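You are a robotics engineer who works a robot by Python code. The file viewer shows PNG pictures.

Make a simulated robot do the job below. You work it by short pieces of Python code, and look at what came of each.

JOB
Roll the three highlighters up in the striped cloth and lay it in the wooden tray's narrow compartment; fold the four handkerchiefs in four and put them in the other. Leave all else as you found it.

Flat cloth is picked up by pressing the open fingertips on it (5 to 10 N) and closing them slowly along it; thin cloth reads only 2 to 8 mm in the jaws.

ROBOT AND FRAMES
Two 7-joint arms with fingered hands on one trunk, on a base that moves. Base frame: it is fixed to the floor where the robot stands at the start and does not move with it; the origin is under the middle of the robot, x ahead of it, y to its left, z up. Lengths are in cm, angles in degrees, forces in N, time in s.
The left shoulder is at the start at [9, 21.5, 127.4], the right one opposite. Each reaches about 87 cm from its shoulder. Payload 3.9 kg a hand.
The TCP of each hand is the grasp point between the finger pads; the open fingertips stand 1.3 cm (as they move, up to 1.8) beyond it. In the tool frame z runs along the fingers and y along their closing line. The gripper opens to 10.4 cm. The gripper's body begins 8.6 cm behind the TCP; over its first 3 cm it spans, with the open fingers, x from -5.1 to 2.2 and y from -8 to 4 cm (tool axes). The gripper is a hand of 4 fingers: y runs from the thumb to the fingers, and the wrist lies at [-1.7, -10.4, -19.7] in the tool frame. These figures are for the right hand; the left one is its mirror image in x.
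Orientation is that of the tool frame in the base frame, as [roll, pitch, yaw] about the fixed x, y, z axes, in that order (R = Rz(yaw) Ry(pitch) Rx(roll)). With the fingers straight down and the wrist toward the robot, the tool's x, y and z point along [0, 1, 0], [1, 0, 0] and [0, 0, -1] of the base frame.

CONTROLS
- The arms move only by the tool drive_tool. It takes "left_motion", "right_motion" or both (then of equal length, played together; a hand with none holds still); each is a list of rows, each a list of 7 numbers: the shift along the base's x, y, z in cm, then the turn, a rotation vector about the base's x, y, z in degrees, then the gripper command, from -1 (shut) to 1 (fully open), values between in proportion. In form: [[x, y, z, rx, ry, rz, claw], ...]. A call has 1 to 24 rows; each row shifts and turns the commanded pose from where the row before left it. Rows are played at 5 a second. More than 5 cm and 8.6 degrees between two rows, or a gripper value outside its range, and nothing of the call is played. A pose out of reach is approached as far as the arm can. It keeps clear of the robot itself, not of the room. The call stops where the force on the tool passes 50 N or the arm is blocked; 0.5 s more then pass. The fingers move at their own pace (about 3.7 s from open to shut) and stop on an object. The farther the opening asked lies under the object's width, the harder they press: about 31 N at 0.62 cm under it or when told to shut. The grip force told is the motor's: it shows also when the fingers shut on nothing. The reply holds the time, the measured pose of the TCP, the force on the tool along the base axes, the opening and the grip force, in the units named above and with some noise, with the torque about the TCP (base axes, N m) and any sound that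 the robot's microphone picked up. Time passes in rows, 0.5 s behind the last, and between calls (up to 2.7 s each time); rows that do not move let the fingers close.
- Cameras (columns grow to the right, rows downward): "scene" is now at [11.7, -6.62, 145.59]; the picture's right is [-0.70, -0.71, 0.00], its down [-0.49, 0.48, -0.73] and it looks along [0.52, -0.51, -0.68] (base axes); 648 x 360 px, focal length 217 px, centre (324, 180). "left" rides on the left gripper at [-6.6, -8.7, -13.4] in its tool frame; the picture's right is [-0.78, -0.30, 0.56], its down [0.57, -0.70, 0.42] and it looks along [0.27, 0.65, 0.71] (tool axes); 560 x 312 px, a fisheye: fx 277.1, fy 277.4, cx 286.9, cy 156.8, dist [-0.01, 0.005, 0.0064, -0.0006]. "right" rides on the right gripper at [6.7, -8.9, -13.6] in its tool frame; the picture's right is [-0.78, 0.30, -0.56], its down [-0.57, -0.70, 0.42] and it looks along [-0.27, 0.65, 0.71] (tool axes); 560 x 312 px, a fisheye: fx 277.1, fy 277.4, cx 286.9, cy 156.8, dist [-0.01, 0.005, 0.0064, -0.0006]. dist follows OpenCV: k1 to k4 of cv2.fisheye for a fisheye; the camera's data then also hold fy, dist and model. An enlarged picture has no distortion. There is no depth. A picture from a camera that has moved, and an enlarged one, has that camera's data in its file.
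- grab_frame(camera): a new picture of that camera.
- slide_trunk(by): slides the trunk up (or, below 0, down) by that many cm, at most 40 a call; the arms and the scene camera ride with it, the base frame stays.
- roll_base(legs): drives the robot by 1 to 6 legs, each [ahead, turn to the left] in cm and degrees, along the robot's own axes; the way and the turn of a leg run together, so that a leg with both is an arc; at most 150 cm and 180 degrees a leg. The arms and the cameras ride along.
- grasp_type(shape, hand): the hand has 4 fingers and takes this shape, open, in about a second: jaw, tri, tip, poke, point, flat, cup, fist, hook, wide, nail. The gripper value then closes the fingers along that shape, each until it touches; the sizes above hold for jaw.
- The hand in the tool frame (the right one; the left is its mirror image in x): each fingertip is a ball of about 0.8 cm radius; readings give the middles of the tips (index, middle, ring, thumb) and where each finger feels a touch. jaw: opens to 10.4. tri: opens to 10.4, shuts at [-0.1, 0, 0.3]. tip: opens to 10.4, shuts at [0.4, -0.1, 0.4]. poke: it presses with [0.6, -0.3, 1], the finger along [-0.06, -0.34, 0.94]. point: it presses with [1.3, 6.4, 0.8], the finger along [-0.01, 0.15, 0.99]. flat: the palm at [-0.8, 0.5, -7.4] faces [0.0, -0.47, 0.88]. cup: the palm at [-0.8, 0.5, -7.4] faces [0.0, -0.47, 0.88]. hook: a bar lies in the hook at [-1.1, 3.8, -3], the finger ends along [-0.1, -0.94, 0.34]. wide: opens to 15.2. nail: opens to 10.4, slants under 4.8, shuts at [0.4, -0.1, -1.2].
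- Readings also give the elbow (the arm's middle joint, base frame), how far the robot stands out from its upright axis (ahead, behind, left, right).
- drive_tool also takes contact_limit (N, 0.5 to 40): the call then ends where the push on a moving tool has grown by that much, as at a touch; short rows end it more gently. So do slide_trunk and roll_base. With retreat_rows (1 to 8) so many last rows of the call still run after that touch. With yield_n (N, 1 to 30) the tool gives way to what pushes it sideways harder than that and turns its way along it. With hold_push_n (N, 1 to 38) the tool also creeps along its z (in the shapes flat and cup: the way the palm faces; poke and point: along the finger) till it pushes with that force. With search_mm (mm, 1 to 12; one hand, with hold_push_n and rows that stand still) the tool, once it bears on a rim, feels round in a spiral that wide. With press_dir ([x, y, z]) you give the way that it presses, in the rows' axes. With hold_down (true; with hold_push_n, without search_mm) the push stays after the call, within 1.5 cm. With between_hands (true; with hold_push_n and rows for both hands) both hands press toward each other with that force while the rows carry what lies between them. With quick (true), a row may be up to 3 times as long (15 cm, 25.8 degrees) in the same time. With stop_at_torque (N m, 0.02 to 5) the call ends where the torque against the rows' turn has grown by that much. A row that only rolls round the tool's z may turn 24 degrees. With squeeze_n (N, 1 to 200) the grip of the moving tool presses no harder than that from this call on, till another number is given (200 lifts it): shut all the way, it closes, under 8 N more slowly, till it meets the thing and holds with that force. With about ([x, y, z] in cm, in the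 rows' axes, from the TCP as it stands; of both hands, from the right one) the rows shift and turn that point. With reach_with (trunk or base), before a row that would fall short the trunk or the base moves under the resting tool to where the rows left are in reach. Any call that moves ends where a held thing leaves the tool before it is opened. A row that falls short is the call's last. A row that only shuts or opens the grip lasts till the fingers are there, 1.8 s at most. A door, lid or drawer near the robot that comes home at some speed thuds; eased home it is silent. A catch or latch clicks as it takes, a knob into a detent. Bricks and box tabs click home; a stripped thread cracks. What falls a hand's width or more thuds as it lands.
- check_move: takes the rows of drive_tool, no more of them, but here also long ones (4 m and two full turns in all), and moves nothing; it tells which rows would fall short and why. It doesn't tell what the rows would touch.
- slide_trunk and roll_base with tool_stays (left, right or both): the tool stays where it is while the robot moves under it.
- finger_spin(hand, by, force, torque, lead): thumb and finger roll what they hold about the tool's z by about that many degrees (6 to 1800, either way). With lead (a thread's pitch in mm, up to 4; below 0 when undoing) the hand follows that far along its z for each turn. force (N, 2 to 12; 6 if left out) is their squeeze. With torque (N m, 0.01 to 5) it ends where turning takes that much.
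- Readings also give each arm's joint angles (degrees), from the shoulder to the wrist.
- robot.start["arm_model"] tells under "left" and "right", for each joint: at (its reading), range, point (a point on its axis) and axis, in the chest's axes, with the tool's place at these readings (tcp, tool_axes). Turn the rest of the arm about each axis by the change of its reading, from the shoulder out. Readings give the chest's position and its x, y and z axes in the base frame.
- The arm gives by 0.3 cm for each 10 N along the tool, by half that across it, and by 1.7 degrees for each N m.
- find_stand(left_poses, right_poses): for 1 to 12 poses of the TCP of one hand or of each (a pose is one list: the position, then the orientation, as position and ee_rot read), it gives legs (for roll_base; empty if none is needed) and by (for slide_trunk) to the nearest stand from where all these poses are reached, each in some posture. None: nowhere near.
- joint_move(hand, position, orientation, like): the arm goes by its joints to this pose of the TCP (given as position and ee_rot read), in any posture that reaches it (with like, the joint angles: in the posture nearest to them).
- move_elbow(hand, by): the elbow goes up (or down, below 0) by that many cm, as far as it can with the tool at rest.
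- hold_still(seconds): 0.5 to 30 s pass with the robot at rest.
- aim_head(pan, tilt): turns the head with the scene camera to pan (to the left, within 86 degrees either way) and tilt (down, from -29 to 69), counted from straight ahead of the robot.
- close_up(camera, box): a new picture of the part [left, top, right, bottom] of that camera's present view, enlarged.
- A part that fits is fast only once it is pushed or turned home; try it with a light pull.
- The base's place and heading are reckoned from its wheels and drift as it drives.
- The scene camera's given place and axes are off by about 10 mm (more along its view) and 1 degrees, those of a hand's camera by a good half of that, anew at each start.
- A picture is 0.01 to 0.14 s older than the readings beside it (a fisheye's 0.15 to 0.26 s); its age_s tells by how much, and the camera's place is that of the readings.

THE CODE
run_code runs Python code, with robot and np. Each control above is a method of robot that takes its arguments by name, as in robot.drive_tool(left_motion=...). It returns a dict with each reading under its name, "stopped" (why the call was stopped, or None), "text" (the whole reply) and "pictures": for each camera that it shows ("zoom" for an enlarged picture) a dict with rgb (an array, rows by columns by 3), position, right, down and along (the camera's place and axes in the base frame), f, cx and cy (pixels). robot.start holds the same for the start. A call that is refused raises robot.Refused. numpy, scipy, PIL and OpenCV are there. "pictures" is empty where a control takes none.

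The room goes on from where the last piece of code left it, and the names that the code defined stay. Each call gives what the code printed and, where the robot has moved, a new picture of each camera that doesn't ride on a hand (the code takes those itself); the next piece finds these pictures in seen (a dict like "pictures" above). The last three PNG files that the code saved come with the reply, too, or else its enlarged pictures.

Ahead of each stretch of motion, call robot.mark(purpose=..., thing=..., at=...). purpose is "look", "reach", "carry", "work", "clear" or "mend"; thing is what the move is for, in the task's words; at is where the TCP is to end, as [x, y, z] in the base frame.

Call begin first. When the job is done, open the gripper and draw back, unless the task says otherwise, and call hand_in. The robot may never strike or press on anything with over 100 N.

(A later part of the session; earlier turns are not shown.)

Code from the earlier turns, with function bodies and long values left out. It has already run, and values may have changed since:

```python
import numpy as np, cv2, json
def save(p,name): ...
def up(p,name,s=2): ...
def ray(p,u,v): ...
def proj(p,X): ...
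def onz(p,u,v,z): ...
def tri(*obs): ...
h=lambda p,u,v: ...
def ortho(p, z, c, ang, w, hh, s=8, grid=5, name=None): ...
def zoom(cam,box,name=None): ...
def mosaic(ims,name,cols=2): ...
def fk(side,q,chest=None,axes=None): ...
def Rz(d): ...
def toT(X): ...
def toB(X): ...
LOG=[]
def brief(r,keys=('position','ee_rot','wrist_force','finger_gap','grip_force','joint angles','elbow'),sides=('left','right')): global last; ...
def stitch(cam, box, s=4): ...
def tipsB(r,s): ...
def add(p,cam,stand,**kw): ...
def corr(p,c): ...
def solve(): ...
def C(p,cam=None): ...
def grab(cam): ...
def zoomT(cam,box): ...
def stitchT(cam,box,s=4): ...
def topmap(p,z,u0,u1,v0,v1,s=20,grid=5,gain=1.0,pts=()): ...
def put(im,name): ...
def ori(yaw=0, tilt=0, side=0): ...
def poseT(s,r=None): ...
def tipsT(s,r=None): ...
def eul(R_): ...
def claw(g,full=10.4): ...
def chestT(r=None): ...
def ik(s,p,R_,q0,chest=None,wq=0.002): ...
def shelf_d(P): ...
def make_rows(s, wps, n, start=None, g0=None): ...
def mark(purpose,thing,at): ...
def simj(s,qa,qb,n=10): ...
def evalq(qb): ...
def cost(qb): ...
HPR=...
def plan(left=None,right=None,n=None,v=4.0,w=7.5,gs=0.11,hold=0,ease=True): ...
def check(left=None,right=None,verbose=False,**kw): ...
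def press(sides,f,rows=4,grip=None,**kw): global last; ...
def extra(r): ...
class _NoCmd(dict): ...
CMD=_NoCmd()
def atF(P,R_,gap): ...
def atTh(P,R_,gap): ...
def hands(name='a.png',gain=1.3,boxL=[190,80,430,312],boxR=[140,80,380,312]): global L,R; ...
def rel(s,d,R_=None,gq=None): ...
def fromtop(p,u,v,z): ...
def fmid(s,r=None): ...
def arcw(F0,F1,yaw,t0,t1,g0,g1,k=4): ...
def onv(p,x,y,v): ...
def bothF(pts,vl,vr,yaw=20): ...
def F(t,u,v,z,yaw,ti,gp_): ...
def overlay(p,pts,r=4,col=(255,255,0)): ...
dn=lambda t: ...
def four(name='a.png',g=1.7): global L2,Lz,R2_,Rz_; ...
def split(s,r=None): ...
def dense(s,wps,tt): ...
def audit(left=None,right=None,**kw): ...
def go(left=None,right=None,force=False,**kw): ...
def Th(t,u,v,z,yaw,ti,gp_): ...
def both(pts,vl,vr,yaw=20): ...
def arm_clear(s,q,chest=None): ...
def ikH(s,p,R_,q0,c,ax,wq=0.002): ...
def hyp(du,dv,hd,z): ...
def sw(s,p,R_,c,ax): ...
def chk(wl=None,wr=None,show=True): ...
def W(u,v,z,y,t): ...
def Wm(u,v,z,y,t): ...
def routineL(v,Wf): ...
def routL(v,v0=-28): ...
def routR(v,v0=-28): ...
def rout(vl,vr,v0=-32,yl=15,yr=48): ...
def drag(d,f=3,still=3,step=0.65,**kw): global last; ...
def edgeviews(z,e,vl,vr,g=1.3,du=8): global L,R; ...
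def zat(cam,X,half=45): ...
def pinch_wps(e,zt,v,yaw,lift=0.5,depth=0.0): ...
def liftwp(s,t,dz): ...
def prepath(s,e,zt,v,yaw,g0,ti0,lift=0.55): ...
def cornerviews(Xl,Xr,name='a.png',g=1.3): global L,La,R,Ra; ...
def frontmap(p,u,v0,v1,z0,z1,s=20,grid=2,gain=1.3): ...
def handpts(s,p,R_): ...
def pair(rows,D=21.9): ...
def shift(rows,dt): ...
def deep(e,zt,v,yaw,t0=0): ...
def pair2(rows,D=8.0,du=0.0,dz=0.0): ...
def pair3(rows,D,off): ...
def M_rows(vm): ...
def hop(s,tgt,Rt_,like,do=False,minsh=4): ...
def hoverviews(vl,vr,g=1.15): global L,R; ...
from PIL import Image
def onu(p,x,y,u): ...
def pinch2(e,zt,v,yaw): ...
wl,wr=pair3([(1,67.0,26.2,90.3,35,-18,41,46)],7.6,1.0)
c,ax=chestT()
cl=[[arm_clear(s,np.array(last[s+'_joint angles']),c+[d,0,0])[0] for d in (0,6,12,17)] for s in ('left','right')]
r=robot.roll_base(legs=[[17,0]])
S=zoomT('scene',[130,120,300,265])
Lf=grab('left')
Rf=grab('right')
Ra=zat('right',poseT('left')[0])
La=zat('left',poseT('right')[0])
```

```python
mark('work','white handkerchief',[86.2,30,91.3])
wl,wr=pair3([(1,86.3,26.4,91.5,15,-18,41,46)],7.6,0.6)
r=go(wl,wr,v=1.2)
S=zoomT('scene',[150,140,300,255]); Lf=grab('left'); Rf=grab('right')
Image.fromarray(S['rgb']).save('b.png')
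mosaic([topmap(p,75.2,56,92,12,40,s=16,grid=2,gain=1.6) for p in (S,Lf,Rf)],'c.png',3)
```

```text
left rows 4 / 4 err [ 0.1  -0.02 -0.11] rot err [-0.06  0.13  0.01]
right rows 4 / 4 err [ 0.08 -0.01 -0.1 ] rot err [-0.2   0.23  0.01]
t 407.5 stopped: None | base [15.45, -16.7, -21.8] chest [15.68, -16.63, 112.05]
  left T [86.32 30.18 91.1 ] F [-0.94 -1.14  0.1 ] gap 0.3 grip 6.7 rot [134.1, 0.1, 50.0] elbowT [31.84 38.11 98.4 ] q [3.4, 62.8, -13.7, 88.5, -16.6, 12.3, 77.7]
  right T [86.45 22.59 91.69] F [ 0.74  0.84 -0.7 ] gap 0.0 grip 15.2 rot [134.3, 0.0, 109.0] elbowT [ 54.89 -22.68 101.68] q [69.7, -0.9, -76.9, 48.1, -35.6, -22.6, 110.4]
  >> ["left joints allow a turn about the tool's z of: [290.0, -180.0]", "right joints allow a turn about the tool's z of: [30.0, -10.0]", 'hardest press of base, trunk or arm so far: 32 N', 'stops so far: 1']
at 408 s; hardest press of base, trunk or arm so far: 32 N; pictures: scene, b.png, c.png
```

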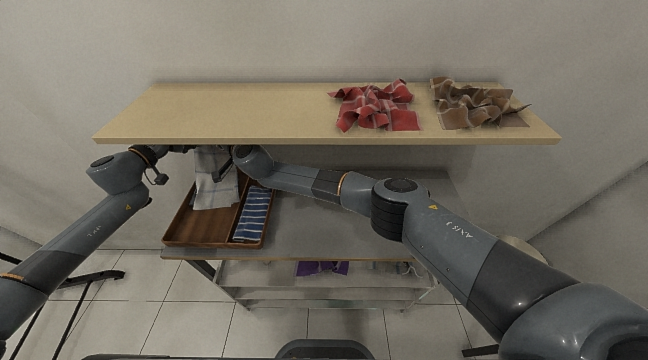

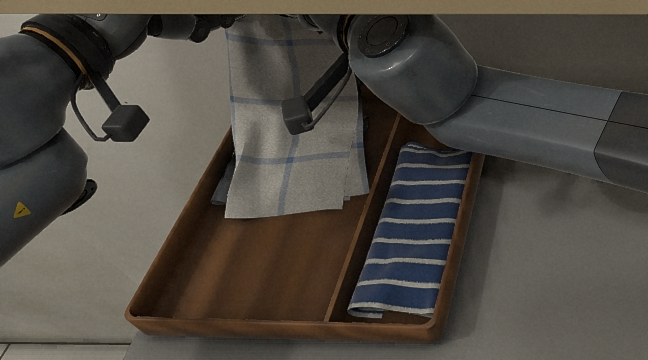

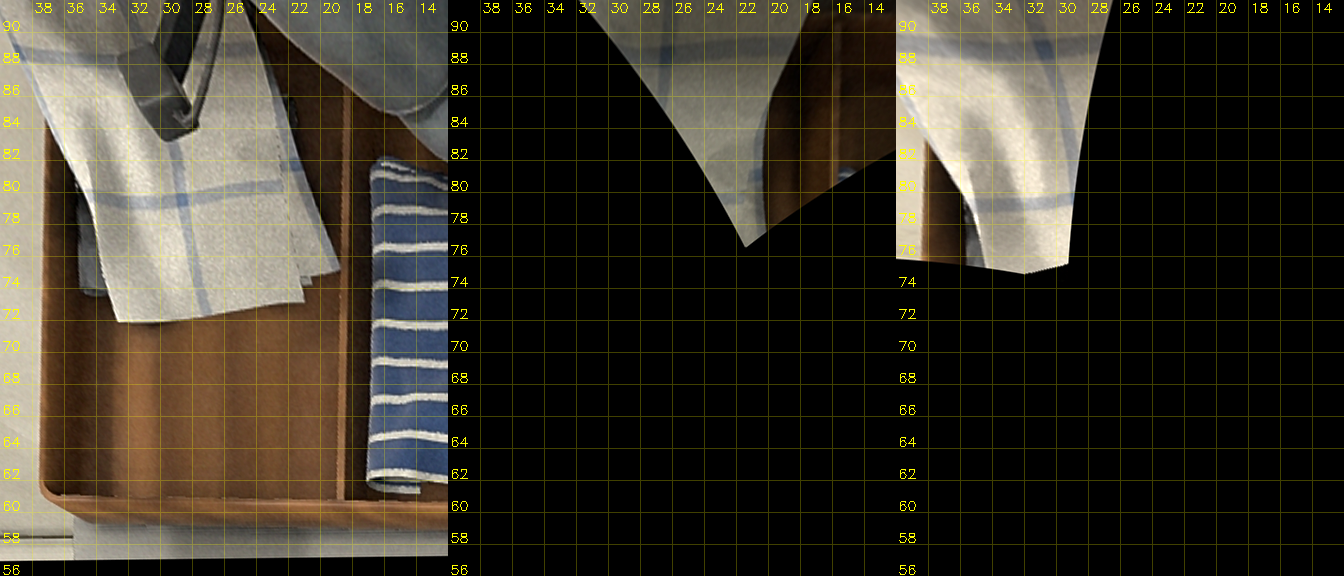

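```python
mark('work','white handkerchief',[77.5,30.1,80])
wl,wr=pair3([(.5,87.2,26.4,91.3,10,-18,41,46),(1.5,86.9,26.4,86.5,0,-18,41,45),(2.3,85.3,26.4,83.4,-15,-18,41,44),(3.3,81.5,26.3,82.2,-30,-18,41,43),(4.3,77.8,26.3,80.6,-20,-18,41,42)],7.6,0.5)
print(audit(wl,wr,v=1.6))
r=go(wl,wr,v=1.6)
S=zoomT('scene',[150,140,300,255]); Lf=grab('left'); Rf=grab('right')
Image.fromarray(S['rgb']).save('b.png')
mosaic([np.clip(x['rgb']*1.5,0,255).astype(np.uint8) for x in (Lf,Rf)],'a.png')
mosaic([topmap(p,75.4,64,92,14,38,s=18,grid=2,gain=1.6) for p in (S,Lf,Rf)],'c.png',3)
```

```text
[]
left rows 12 / 12 err [-0.03  0.04  0.04] rot err [-0.06  0.13  0.21]
right rows 12 / 12 err [0.01 0.08 0.03] rot err [ 0.49 -0.11 -0.1 ]
t 410.7 stopped: None | base [15.45, -16.7, -21.8] chest [15.69, -16.61, 112.04]
  left T [77.86 30.14 80.41] F [-0.7  -1.47  0.1 ] gap 0.33 grip 6.6 rot [138.1, 0.1, 50.2] elbowT [24.51 35.47 94.2 ] q [-13.5, 52.5, -7.3, 93.0, -19.5, 15.5, 66.9]
  right T [77.72 22.58 80.86] F [ 1.    1.27 -0.2 ] gap 0.0 grip 15.7 rot [137.6, -0.3, 108.9] elbowT [ 54.27 -23.81  99.8 ] q [67.5, 0.2, -96.4, 57.0, -35.1, -36.9, 123.1]
  >> ["left joints allow a turn about the tool's z of: [270.0, -270.0]", "right joints allow a turn about the tool's z of: [40.0, -30.0]", 'hardest press of base, trunk or arm so far: 32 N', 'stops so far: 1']
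at 411 s; hardest press of base, trunk or arm so far: 32 N; pictures: scene, b.png, a.png, c.png
```

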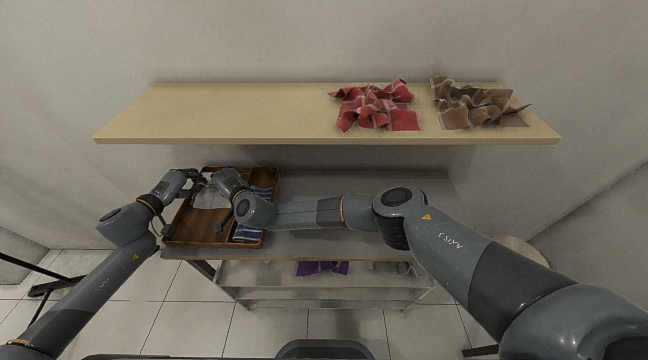

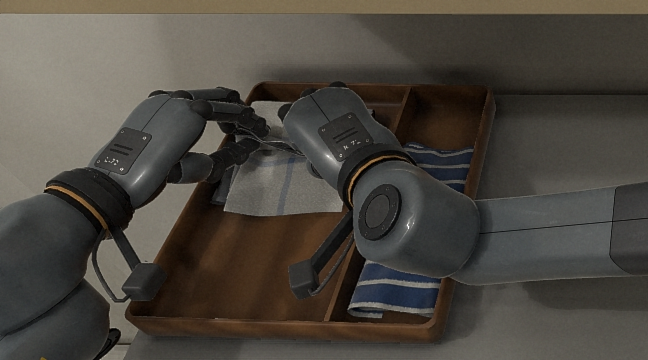

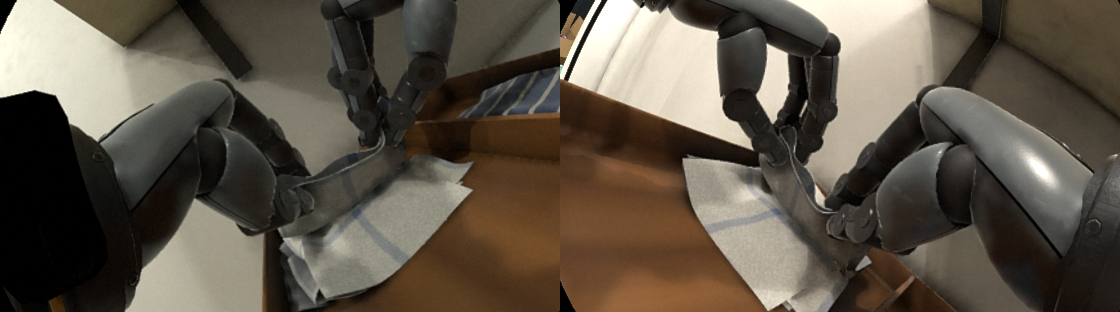

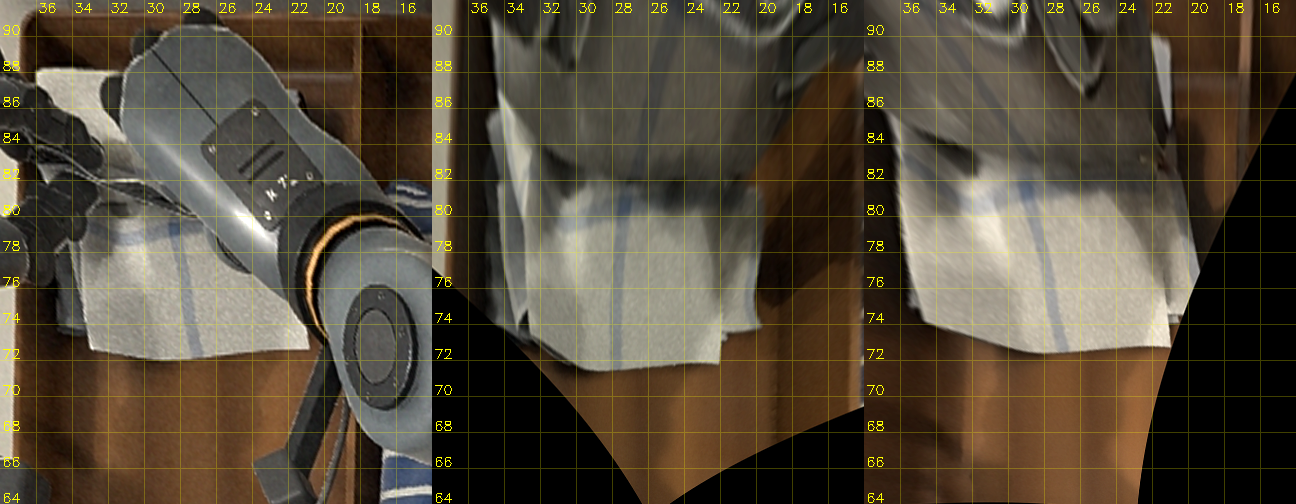

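```python
wl=[(1,[76.0,30.1,78.8],ori(-18,42),None),(2,[74.8,30.1,77.3],ori(-18,42),None)]
wr=[(1,[75.8,22.5,79.0],ori(41,42),None),(2,[74.5,22.5,77.3],ori(41,42),None)]
mark('work','white handkerchief',[74.8,30.1,77.3])
r=go(wl,wr,v=1.1)
S=zoomT('scene',[150,140,300,255]); Lf=grab('left'); Rf=grab('right')
Image.fromarray(S['rgb']).save('b.png')
Ra=zat('right',poseT('left')[0],70); La=zat('left',poseT('right')[0],70)
mosaic([np.clip(x['rgb']*1.5,0,255).astype(np.uint8) for x in (Ra,La,Lf,Rf)],'a.png')
mosaic([topmap(p,75.2,64,92,14,38,s=18,grid=2,gain=1.6) for p in (S,Lf,Rf)],'c.png',3)
```

```text
left rows 6 / 6 err [ 0.01 -0.06  0.  ] rot err [ 0.35 -0.22 -0.19]
right rows 6 / 6 err [-0.02 -0.03 -0.01] rot err [-0.51 -0.18  0.2 ]
t 412.3 stopped: None | base [15.45, -16.7, -21.8] chest [15.66, -16.61, 112.04]
  left T [74.81 30.04 77.3 ] F [-1.24 -2.01  0.  ] gap 0.33 grip 6.9 rot [137.9, -0.4, 49.8] elbowT [22.07 33.74 92.7 ] q [-18.1, 47.5, -5.3, 92.9, -20.4, 19.0, 61.7]
  right T [74.48 22.47 77.29] F [ 1.39  1.64 -0.1 ] gap 0.0 grip 14.6 rot [138.2, 0.5, 109.2] elbowT [ 53.07 -23.71  97.83] q [63.2, -1.1, -98.5, 57.5, -38.4, -39.9, 123.2]
  >> ["left joints allow a turn about the tool's z of: [270.0, -280.0]", "right joints allow a turn about the tool's z of: [30.0, -40.0]", 'hardest press of base, trunk or arm so far: 32 N', 'stops so far: 1']
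at 412 s; hardest press of base, trunk or arm so far: 32 N; pictures: scene, b.png, a.png, c.png
```

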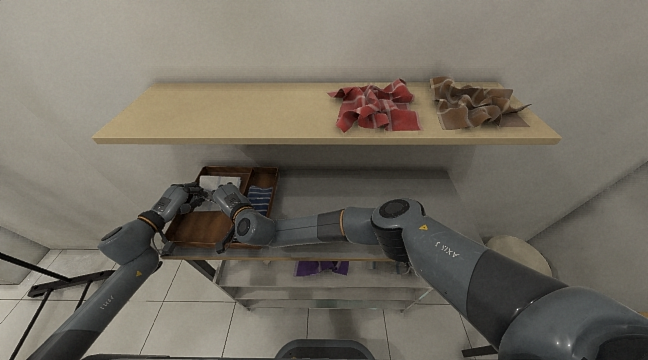

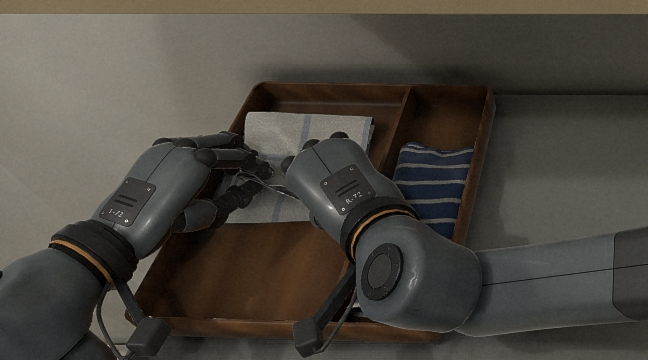

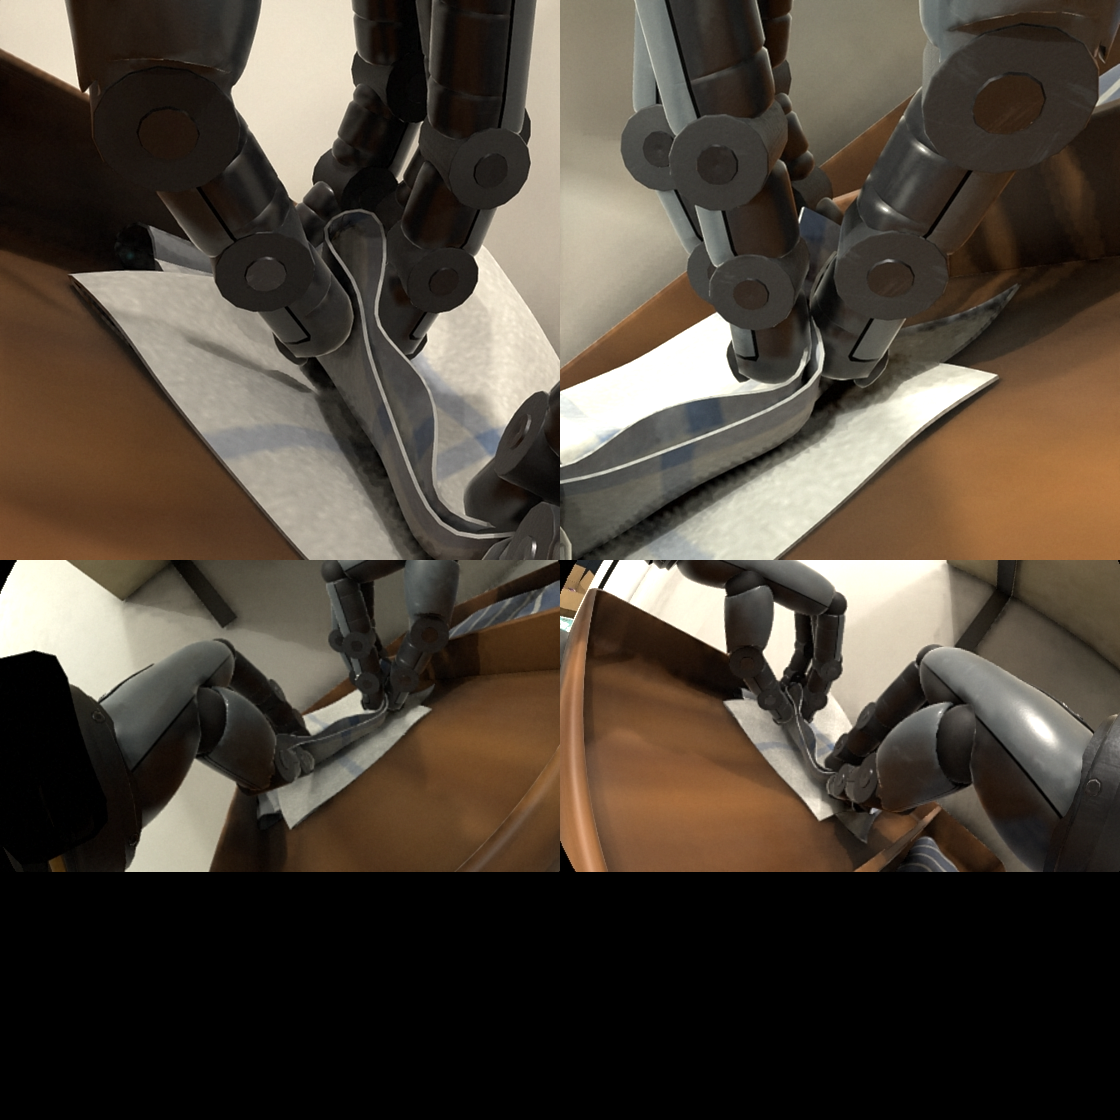

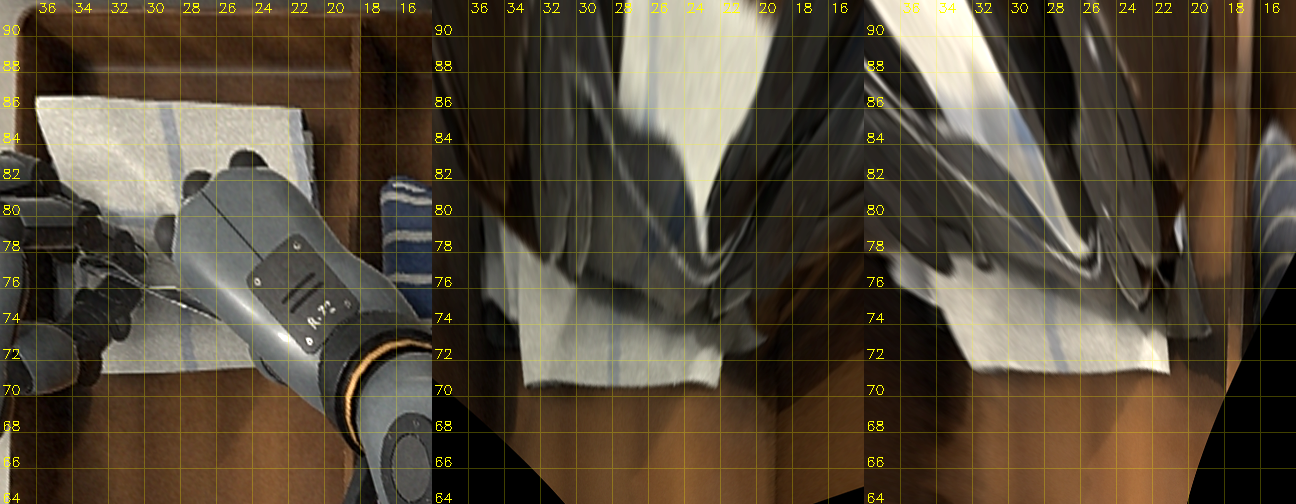

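```python
mark('clear','white handkerchief',[69,31,84])
wl=[(1,[74.6,30.1,77.7],ori(-18,42),claw(1.8)),(2,[73.2,30.4,78.4],ori(-18,42),claw(3.0)),(3,[71.3,30.8,80.0],ori(-18,42),claw(3.2)),(4,[69,32,86],ori(-18,42),claw(3.6))]
wr=[(1,[74.3,22.5,77.7],ori(41,42),claw(1.8)),(2,[73.0,22.1,78.4],ori(41,42),claw(3.0)),(3,[71.2,21.4,80.0],ori(41,42),claw(3.2)),(4,[68,15,86],ori(41,42),claw(3.6))]
r=go(wl,wr,v=2.0,gs=0.1)
S=zoomT('scene',[150,140,300,255]); Lf=zoomT('left',[230,60,480,312]); Rf=zoomT('right',[60,40,330,312])
Image.fromarray(S['rgb']).save('b.png')
mosaic([np.clip(x['rgb']*1.5,0,255).astype(np.uint8) for x in (Lf,Rf)],'a.png')
mosaic([topmap(p,75.6,64,92,14,38,s=18,grid=2,gain=1.6) for p in (S,Lf,Rf)],'c.png',3)
```

```text
left rows 13 / 13 err [0.02 0.02 0.01] rot err [-0.13 -0.06  0.01]
right rows 13 / 13 err [ 0.06 -0.11  0.08] rot err [ 0.   -0.   -0.19]
t 415.3 stopped: None | base [15.45, -16.7, -21.8] chest [15.67, -16.63, 112.01]
  left T [69.02 32.02 86.01] F [-0.65 -0.8   0.1 ] gap 3.66 grip 0.0 rot [137.9, 0.1, 50.0] elbowT [15.68 36.19 99.19] q [-36.4, 56.4, 9.1, 109.4, -17.6, 17.8, 69.7]
  right T [68.06 14.89 86.08] F [ 0.98  0.5  -0.5 ] gap 3.51 grip 0.0 rot [138.0, 0.0, 108.8] elbowT [ 55.9 -33.7 100.9] q [65.5, 20.2, -96.3, 99.2, -27.9, -56.6, 106.9]
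  >> ["left joints allow a turn about the tool's z of: [280.0, -150.0]", "right joints allow a turn about the tool's z of: [80.0, -200.0]", 'hardest press of base, trunk or arm so far: 32 N', 'stops so far: 1']
at 415 s; hardest press of base, trunk or arm so far: 32 N; pictures: scene, b.png, a.png, c.png
```

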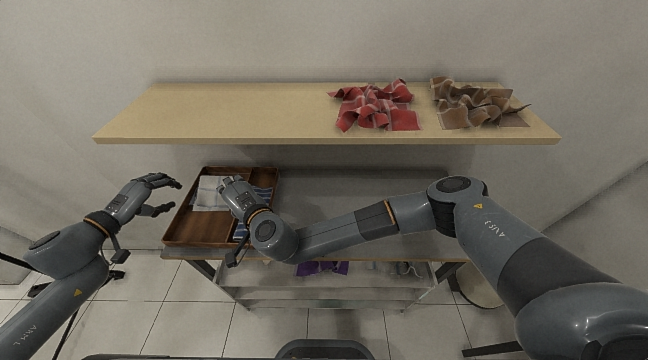

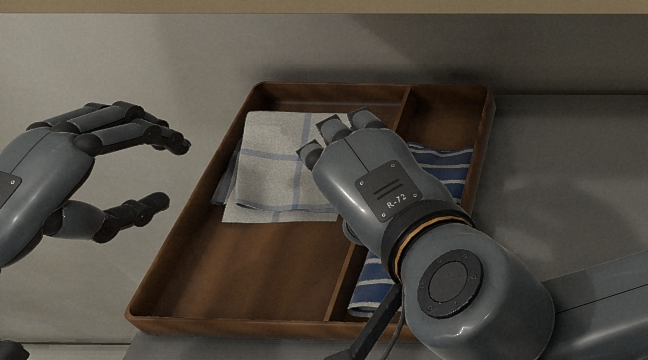

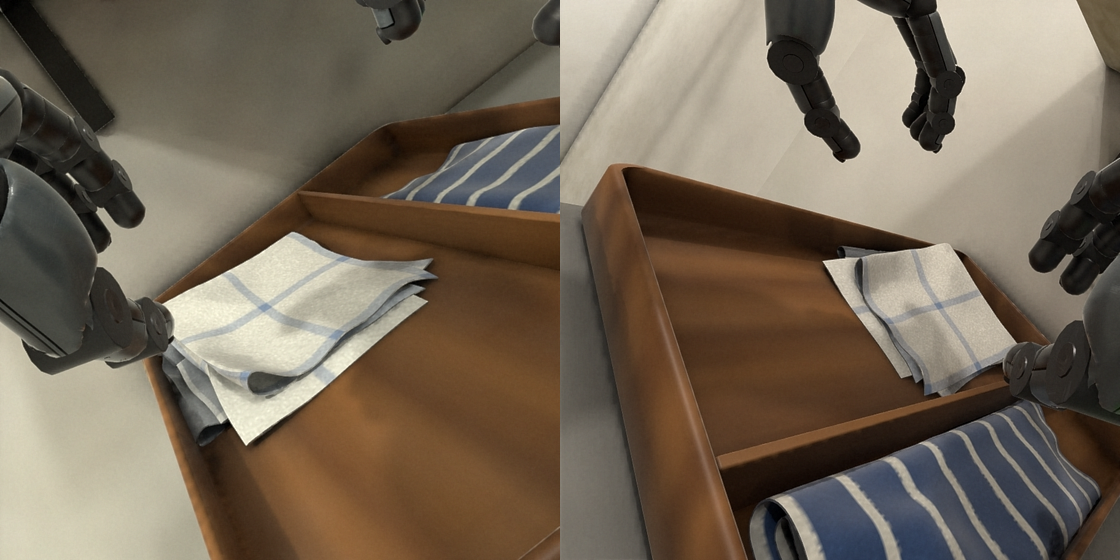

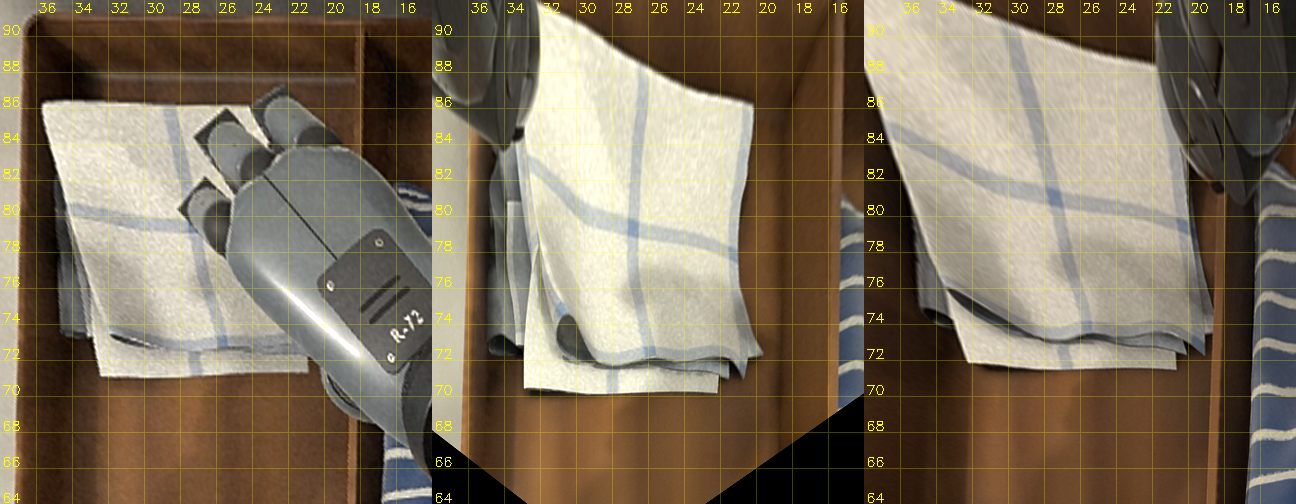

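```python
SR=zoomT('scene',[320,70,430,140]); SB=zoomT('scene',[425,70,540,140])
mosaic([SR['rgb'],SB['rgb']],'a.png',1)
Image.fromarray(np.vstack([SR['rgb'][:, :600],SB['rgb'][:, :600]])).save('a.png')
mosaic([topmap(SR,107.1,64,92,-34,-8,s=24,grid=2,gain=1.4),topmap(SB,107.1,64,92,-56,-30,s=24,grid=2,gain=1.4)],'b.png',2)
print(SR['position'])
```

```text
[ 33.14  -9.9  132.94]
at 415 s; hardest press of base, trunk or arm so far: 32 N; pictures: a.png, b.png
```

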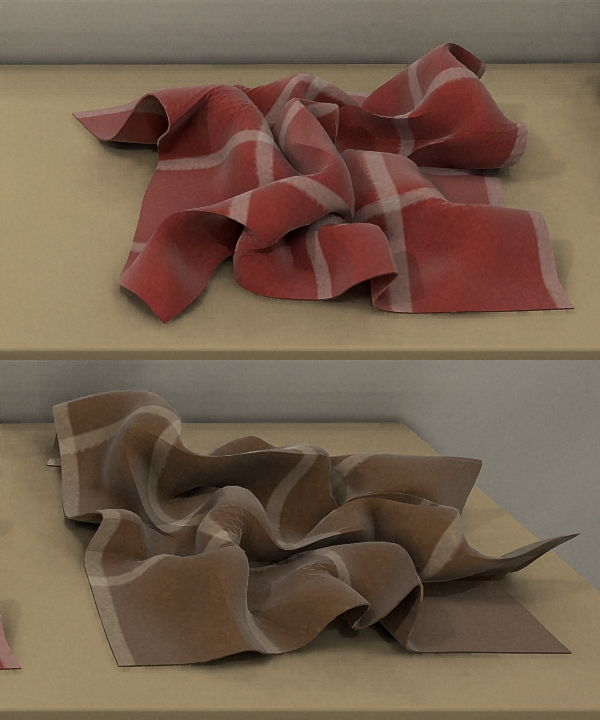

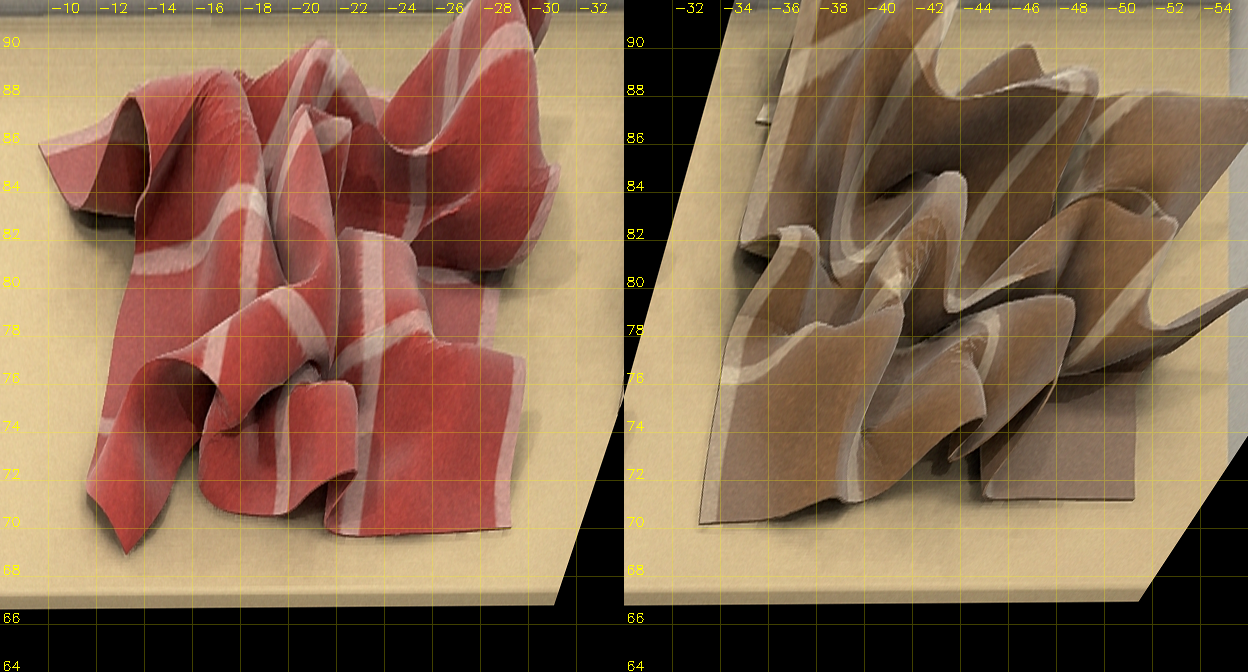

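```python
Z=zoomT('scene',[332,103,372,136])
Image.fromarray(np.clip(Z['rgb']*1.8,0,255).astype(np.uint8)).resize((Z['rgb'].shape[1]*2,Z['rgb'].shape[0]*2),Image.BICUBIC).save('a.png')
Z2=zoomT('scene',[485,100,540,135])
Image.fromarray(np.clip(Z2['rgb']*1.8,0,255).astype(np.uint8)).resize((Z2['rgb'].shape[1]*2,Z2['rgb'].shape[0]*2),Image.BICUBIC).save('b.png')
print(Z['rgb'].shape)
```

```text
(360, 648, 3)
at 415 s; hardest press of base, trunk or arm so far: 32 N; pictures: a.png, b.png
```

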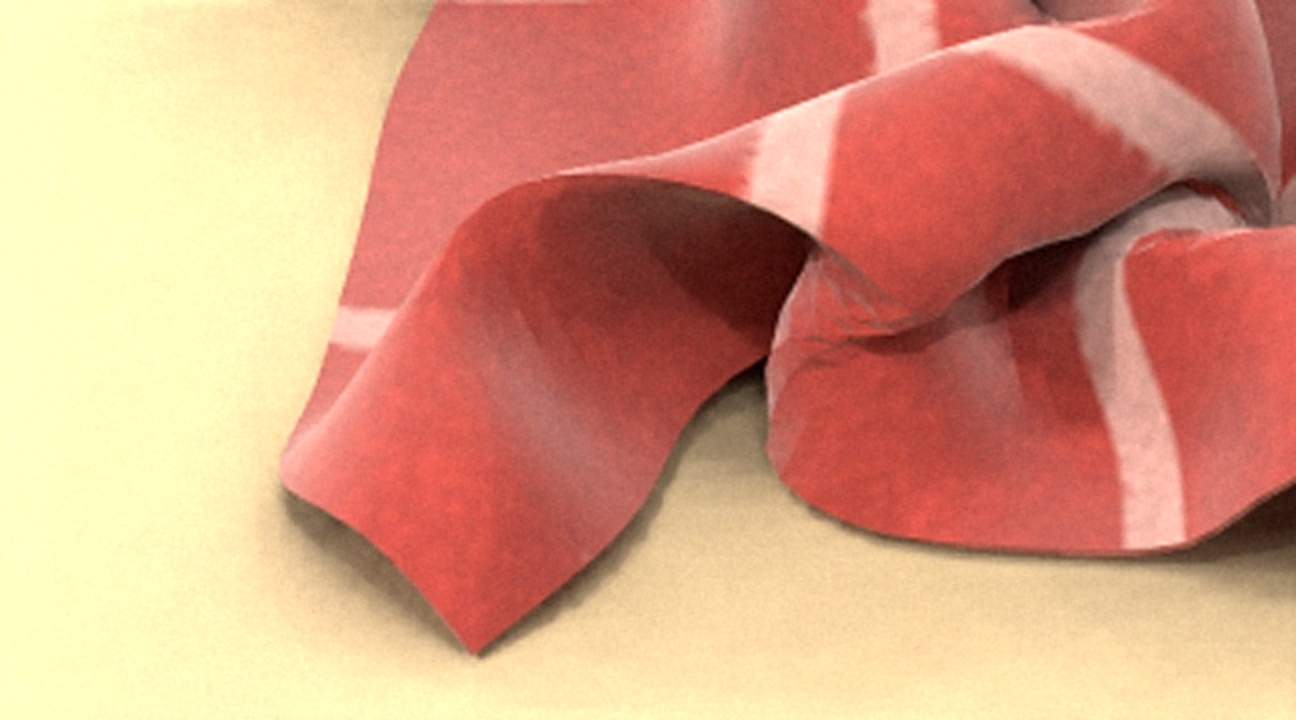

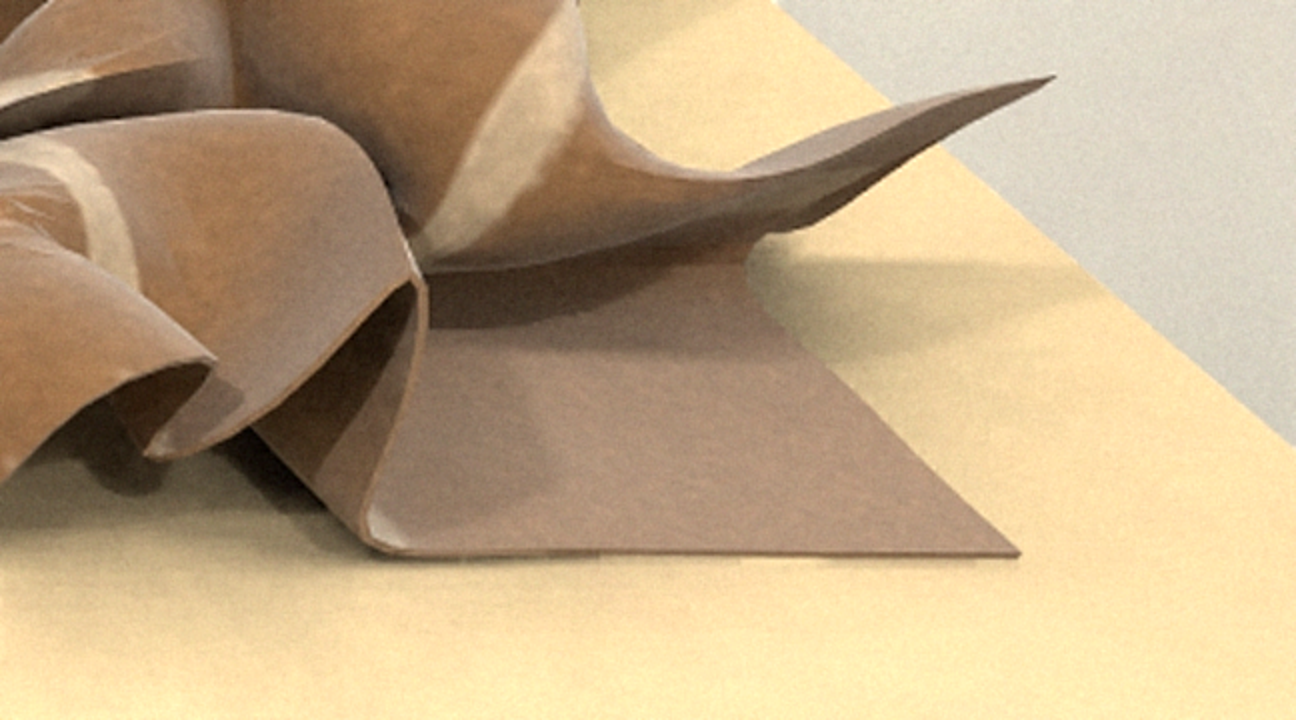

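```python
mark('clear','white handkerchief',[52,32,86])
r=robot.roll_base(legs=[[-17,0]]); brief(r); CMD.clear(); extra(r)
S=zoomT('scene',[320,45,500,105])
mosaic([topmap(S,107.1,64,92,-34,-8,s=24,grid=2,gain=1.4)],'b.png',1)
print(chestT()[0])
def W_(u,v,z,yaw,ti): return (1,[u,v,z],ori(yaw,ti),None)
hl=[W_(53,15,100,-15,32),W_(57,-5,111,-8,20),F(1,71.5,-13.6,111.5,0,15,7)]
hr=[W_(52,-10,100,32,32),W_(57,-24,111,22,20),F(1,72.8,-27,111.5,18,15,7)]
t=chk(hl,hr)
```

```text
t 417.1 stopped: None | base [0.06, -10.4, -22.0] chest [0.03, -10.33, 112.02]
  left T [52.05 32.14 86.07] F [-0.89 -0.47  0.4 ] gap 3.66 grip 0.1 rot [137.8, 0.1, 50.2] elbowT [-1.24 36.16 99.21] q [-36.4, 56.4, 9.1, 109.5, -17.6, 17.8, 69.7]
  right T [51.13 15.1  86.08] F [ 0.04  0.45 -0.6 ] gap 3.51 grip 0.1 rot [137.9, 0.1, 108.9] elbowT [ 39.31 -33.5  100.89] q [65.4, 20.0, -96.3, 99.1, -28.0, -56.6, 106.9]
  >> ['hardest press of base, trunk or arm so far: 32 N', 'stops so far: 1']
[  3.9   -9.57 112.02]
left hand would fall short: row 3 (row 3: joint 2 at its end (1 is at the shoulder); short by 11.7 cm and 8.0 degrees; another posture of the arm reaches the last pose; with reach_with the robot looks for a place from which the rows are in reach)
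at 417 s; hardest press of base, trunk or arm so far: 32 N; pictures: scene, b.png
```

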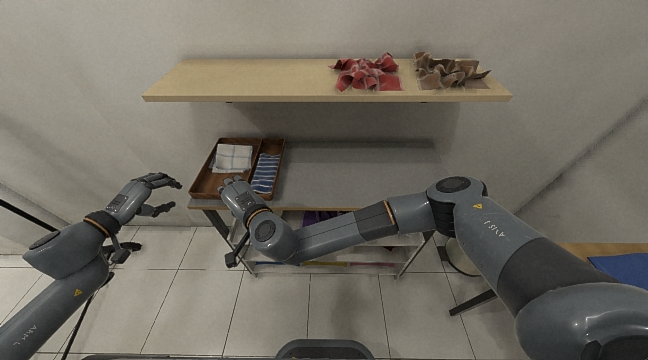

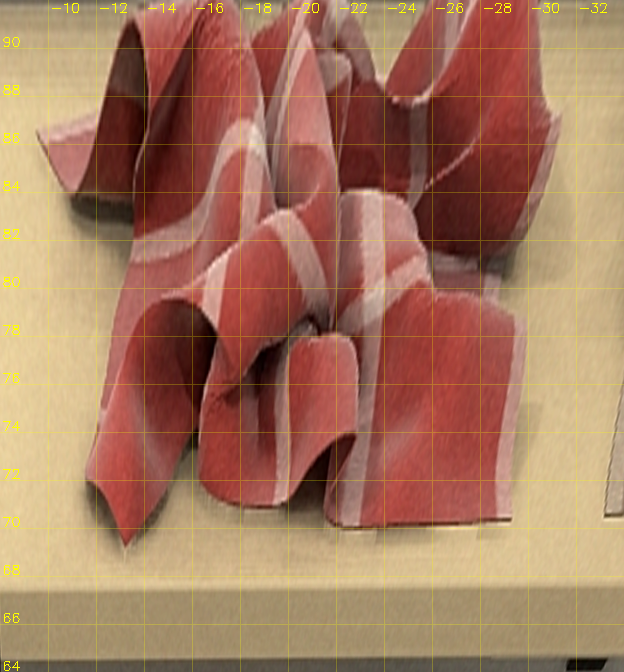

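```python
ONSHELF=True
tails=[F(1,70.9,-12.6,112.5,-22,15,7),F(1,70.9,-12.6,108,-22,15,7),F(1,68,-8,108,-22,15,7),W_(66.5,-8,107.5,-22,46),W_(61.5,-8,132,-22,46)]
for nm,pre in {'a':[W_(53,20,100,-18,42),W_(54,-4,102,-25,42),W_(58,-10,112,-22,30)],
               'b':[W_(53,30,100,-18,42),W_(55,10,112,-25,40),W_(60,-8,113,-22,25)],
               'c':[W_(50,10,92,-22,42),W_(53,-8,100,-25,42),W_(58,-10,112,-22,30)],
               'd':[W_(53,30,105,-18,30),W_(55,10,112,-25,15),W_(60,-8,113,-22,15)]}.items():
    print(nm); chk(pre+tails,None)
for like in ([75,40,-55,85,65,-65,45],[-10,55,35,125,72,-70,0],[60,60,-80,120,0,-60,90]):
    hop('left',[57,-6,112],ori(-22,20),like)
```

```text
a
left hand would fall short: row 4, 5, 6, 7 (row 4: joint 1, 2 at its end (1 is at the shoulder); short by 7.2 cm and 12.0 degrees; another posture of the arm reaches the last pose; with reach_with the robot looks for a place from which the rows are in reach)
b
left hand would fall short: row 4, 5, 6, 7 (row 4: joint 1, 2 at its end (1 is at the shoulder); short by 6.1 cm and 8.0 degrees; another posture of the arm reaches the last pose; with reach_with the robot looks for a place from which the rows are in reach)
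c
left hand would fall short: row 3, 4, 5, 6, 7, 8 (row 3: joint 5, 7 at its end (1 is at the shoulder); short by 11.0 cm and 10.0 degrees; another posture of the arm reaches the last pose; with reach_with the robot looks for a place from which the rows are in reach)
d
left hand would fall short: row 3, 4, 5, 6, 7 (row 3: joint 2 at its end (1 is at the shoulder); short by 0.5 cm and 0.0 degrees; another posture of the arm reaches the last pose; with reach_with the robot looks for a place from which the rows are in reach)
left q [ 67.  62. -43. 135.  51. -78.  62.] e 0.00 shelf -1.2 max u 68 min z 86 v -6..32
left q [  51.   31.  -25.  132.   33. -100.   42.] e 0.00 shelf -1.4 max u 68 min z 86 v -6..32
left q [ 80.  72. -57. 136.  55. -68.  69.] e 0.00 shelf -1.0 max u 67 min z 86 v -6..32
at 417 s; hardest press of base, trunk or arm so far: 32 N; pictures: scene
```

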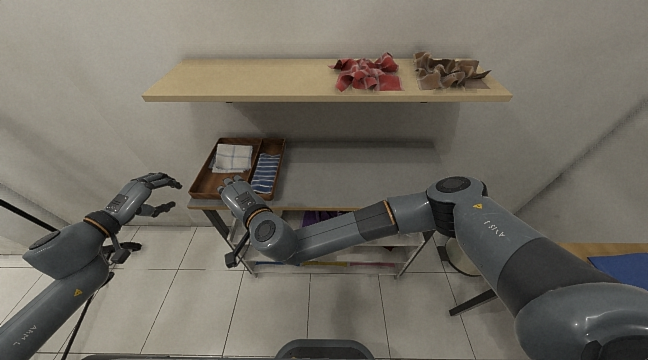

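```python
for tgt in ([53,38,103],[50,28,106],[48,20,106],[47,12,108],[50,20,110]):
    for like in ([-10,55,35,125,72,-70,0],[20,50,0,135,60,-80,25]):
        print(tgt,end=' '); hop('left',tgt,ori(-18,18),like)
hr=[W_(52,-8,99,32,34),W_(56,-23,111,22,22),F(1,72.6,-27,113,18,15,7),F(1,72.6,-27,108.2,18,15,7),F(1,68,-27,108.2,18,15,7),W_(67,-28,108,18,46),W_(61.8,-29,132,20,46)]
chk(None,hr)
```

```text
[53, 38, 103] left q [ -7.  58.  40. 118.  81. -76. -10.] e 0.00 shelf 10.2 max u 58 min z 86 v 32..48
[53, 38, 103] left q [  3.  48.  40. 119.  73. -88. -12.] e 0.00 shelf 10.1 max u 59 min z 86 v 32..48
[50, 28, 106] left q [-10.  58.  40. 137.  78. -77.   8.] e 0.00 shelf 6.8 max u 58 min z 86 v 28..41
[50, 28, 106] left q [  3.  45.  37. 137.  69. -92.   4.] e 0.00 shelf 6.5 max u 59 min z 86 v 28..41
[48, 20, 106] left q [-65.  87.  76. 143.  87. -41.  25.] e 1.79 shelf 9.9 max u 55 min z 86 v 21..40
[48, 20, 106] left q [-65.  87.  76. 143.  87. -41.  25.] e 1.79 shelf 9.9 max u 55 min z 86 v 21..40
[47, 12, 108] left q [-65. 100.  84. 143.  85. -47.  42.] e 4.29 shelf 8.5 max u 57 min z 86 v 13..39
[47, 12, 108] left q [  30.   30.   11.  143.   49. -114.   21.] e 5.29 shelf 1.7 max u 63 min z 86 v 13..35
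[50, 20, 110] left q [-14.  76.  41. 143.  81. -67.  27.] e 0.01 shelf 5.2 max u 59 min z 86 v 20..36
[50, 20, 110] left q [-13.  76.  41. 143.  80. -68.  27.] e 0.02 shelf 5.1 max u 59 min z 86 v 20..36
every row is in reach
at 417 s; hardest press of base, trunk or arm so far: 32 N; pictures: scene
```

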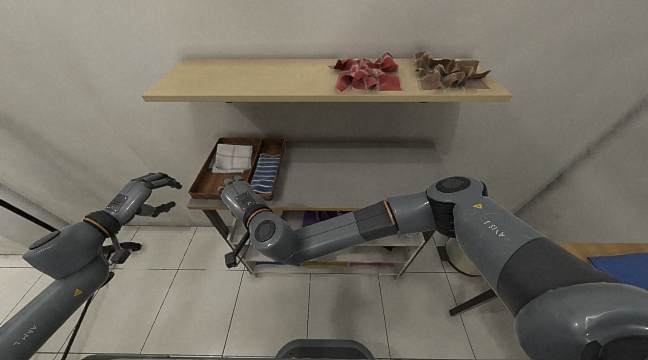

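```python
mark('reach','red handkerchief',[67,-12,111])
hop('left',[52,29,107],ori(-18,18),[-10,55,35,125,72,-70,0],do=True)
hl=[W_(57,8,114,-20,17),F(1,70.9,-12.4,113,-22,15,7),F(1,70.9,-12.4,108,-22,15,7),F(1,68,-8,108,-22,15,7),W_(66.5,-8,107.5,-22,46),W_(61.5,-8,132,-22,46)]
hr=[W_(54,-16,106,26,28),F(1,72.6,-27,113,18,15,7),F(1,72.6,-27,108.2,18,15,7),F(1,68,-27,108.2,18,15,7),W_(67,-28,108,18,46),W_(61.8,-29,132,20,46)]
U=55.3
rowsF=[(1,59,-18,123,0,-20,47,23,54),(2,56,-28,107,2,-15,48,28,70),(2.5,U,-33,99.3,12,-12,50,32,78),(3,U,-33,97.7,35,-7,50,38,80),(3.5,U,-32,97.5,60,-2,50,44,80),(4,U,-30,97.4,84,3,50,48,80),(4.5,U,-26,95.3,90,6,48,50,73),(5.5,U,-15,87.5,90,11,44,50,57),(6.5,U,-3,81.8,90,15,40,50,45),(7.5,56.8,-22,77,90,15,27,58,27)]
wl,wr=pair(rowsF,21.2)
t=chk(hl+wl,hr+wr)
```

```text
left q [ -6.  61.  38. 132.  78. -77.   7.] e 0.00 shelf 5.8 max u 59 min z 86 v 29..41
t 420.0 stopped: None | base [0.05, -10.4, -22.0] chest [0.17, -10.38, 111.48]
  left T [ 51.99  29.05 107.03] F [-0.67 -0.49  0.  ] gap 3.66 grip 0.1 rot [162.0, -0.1, 49.9] elbowT [  4.26  41.22 111.6 ] q [-39.7, 82.0, 57.0, 130.4, 93.1, -52.0, 8.8]
  >> ['hardest press of base, trunk or arm so far: 32 N', 'stops so far: 1']
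every row is in reach
at 420 s; hardest press of base, trunk or arm so far: 32 N; pictures: scene
```

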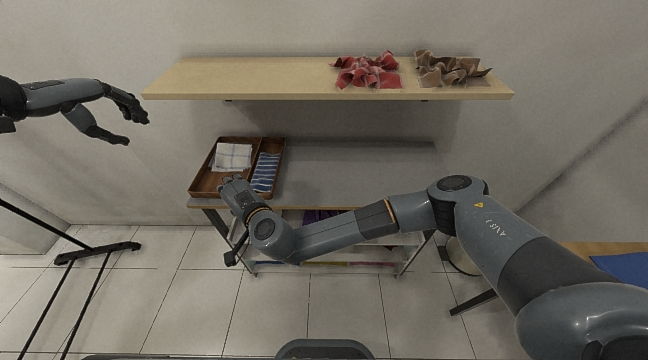

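```python
ONSHELF=False
mark('reach','red handkerchief',[66.5,-11,111])
wl=[(1,[54,22,111],ori(-19,17),claw(5)),(2,[59,4,114],ori(-21,16),claw(6.5)),F(3,69.8,-12.3,112.0,-22,15,7)]
wr=[(1,[52,-6,98],ori(32,34),claw(5)),(2,[56,-21,111.5],ori(22,22),claw(6.5)),F(3,72.0,-27,112.2,18,15,7)]
r=go(wl,wr,v=4,w=7)
ONSHELF=True
print(tipsT('left').round(2).tolist(),tipsT('right').round(2).tolist())
hoverviews(-11,-28.5,g=1.3)
```

```text
AUDIT: ['left hand would fall short: row 16, 17 (row 16: joint 1, 2 at its end (1 is at the shoulder); short by 4.1 cm and 0.0 degrees; another posture of the arm reaches the last pose; with reach_with the robot looks for a place from which the rows are in reach)\nright hand would fall short: row 9, 10, 11 (row 9: joint 3, 4 at its end (1 is at the shoulder); short by 1.1 cm and 1.0 degrees; another posture of the arm reaches the last pose; with reach_with the robot looks for a place from which the rows are in reach)\nleft fingertips at the last pose, as now bent (base frame): [[58.3, -37.1, 111.5], [59.6, -35.6, 111.5], [61.0, -34.0, 111.8], [55.3, -32.9, 110.3]]\nright fingertips at the last pose, as now bent (base frame): [[54.9, -51.0, 111.8], [54.8, -53.0, 111.8], [54.6, -55.1, 112.2], [49.9, -51.6, 110.5]]']
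Traceback (most recent call last):
  File "code211", line 5, in <module>
    r=go(wl,wr,v=4,w=7)
  File "code74", line 26, in go
    if not force: raise RuntimeError('move not made')
                  ^^^^^^^^^^^^^^^^^^^^^^^^^^^^^^^^^^^
RuntimeError: move not made
at 420 s; hardest press of base, trunk or arm so far: 32 N; pictures: scene
```

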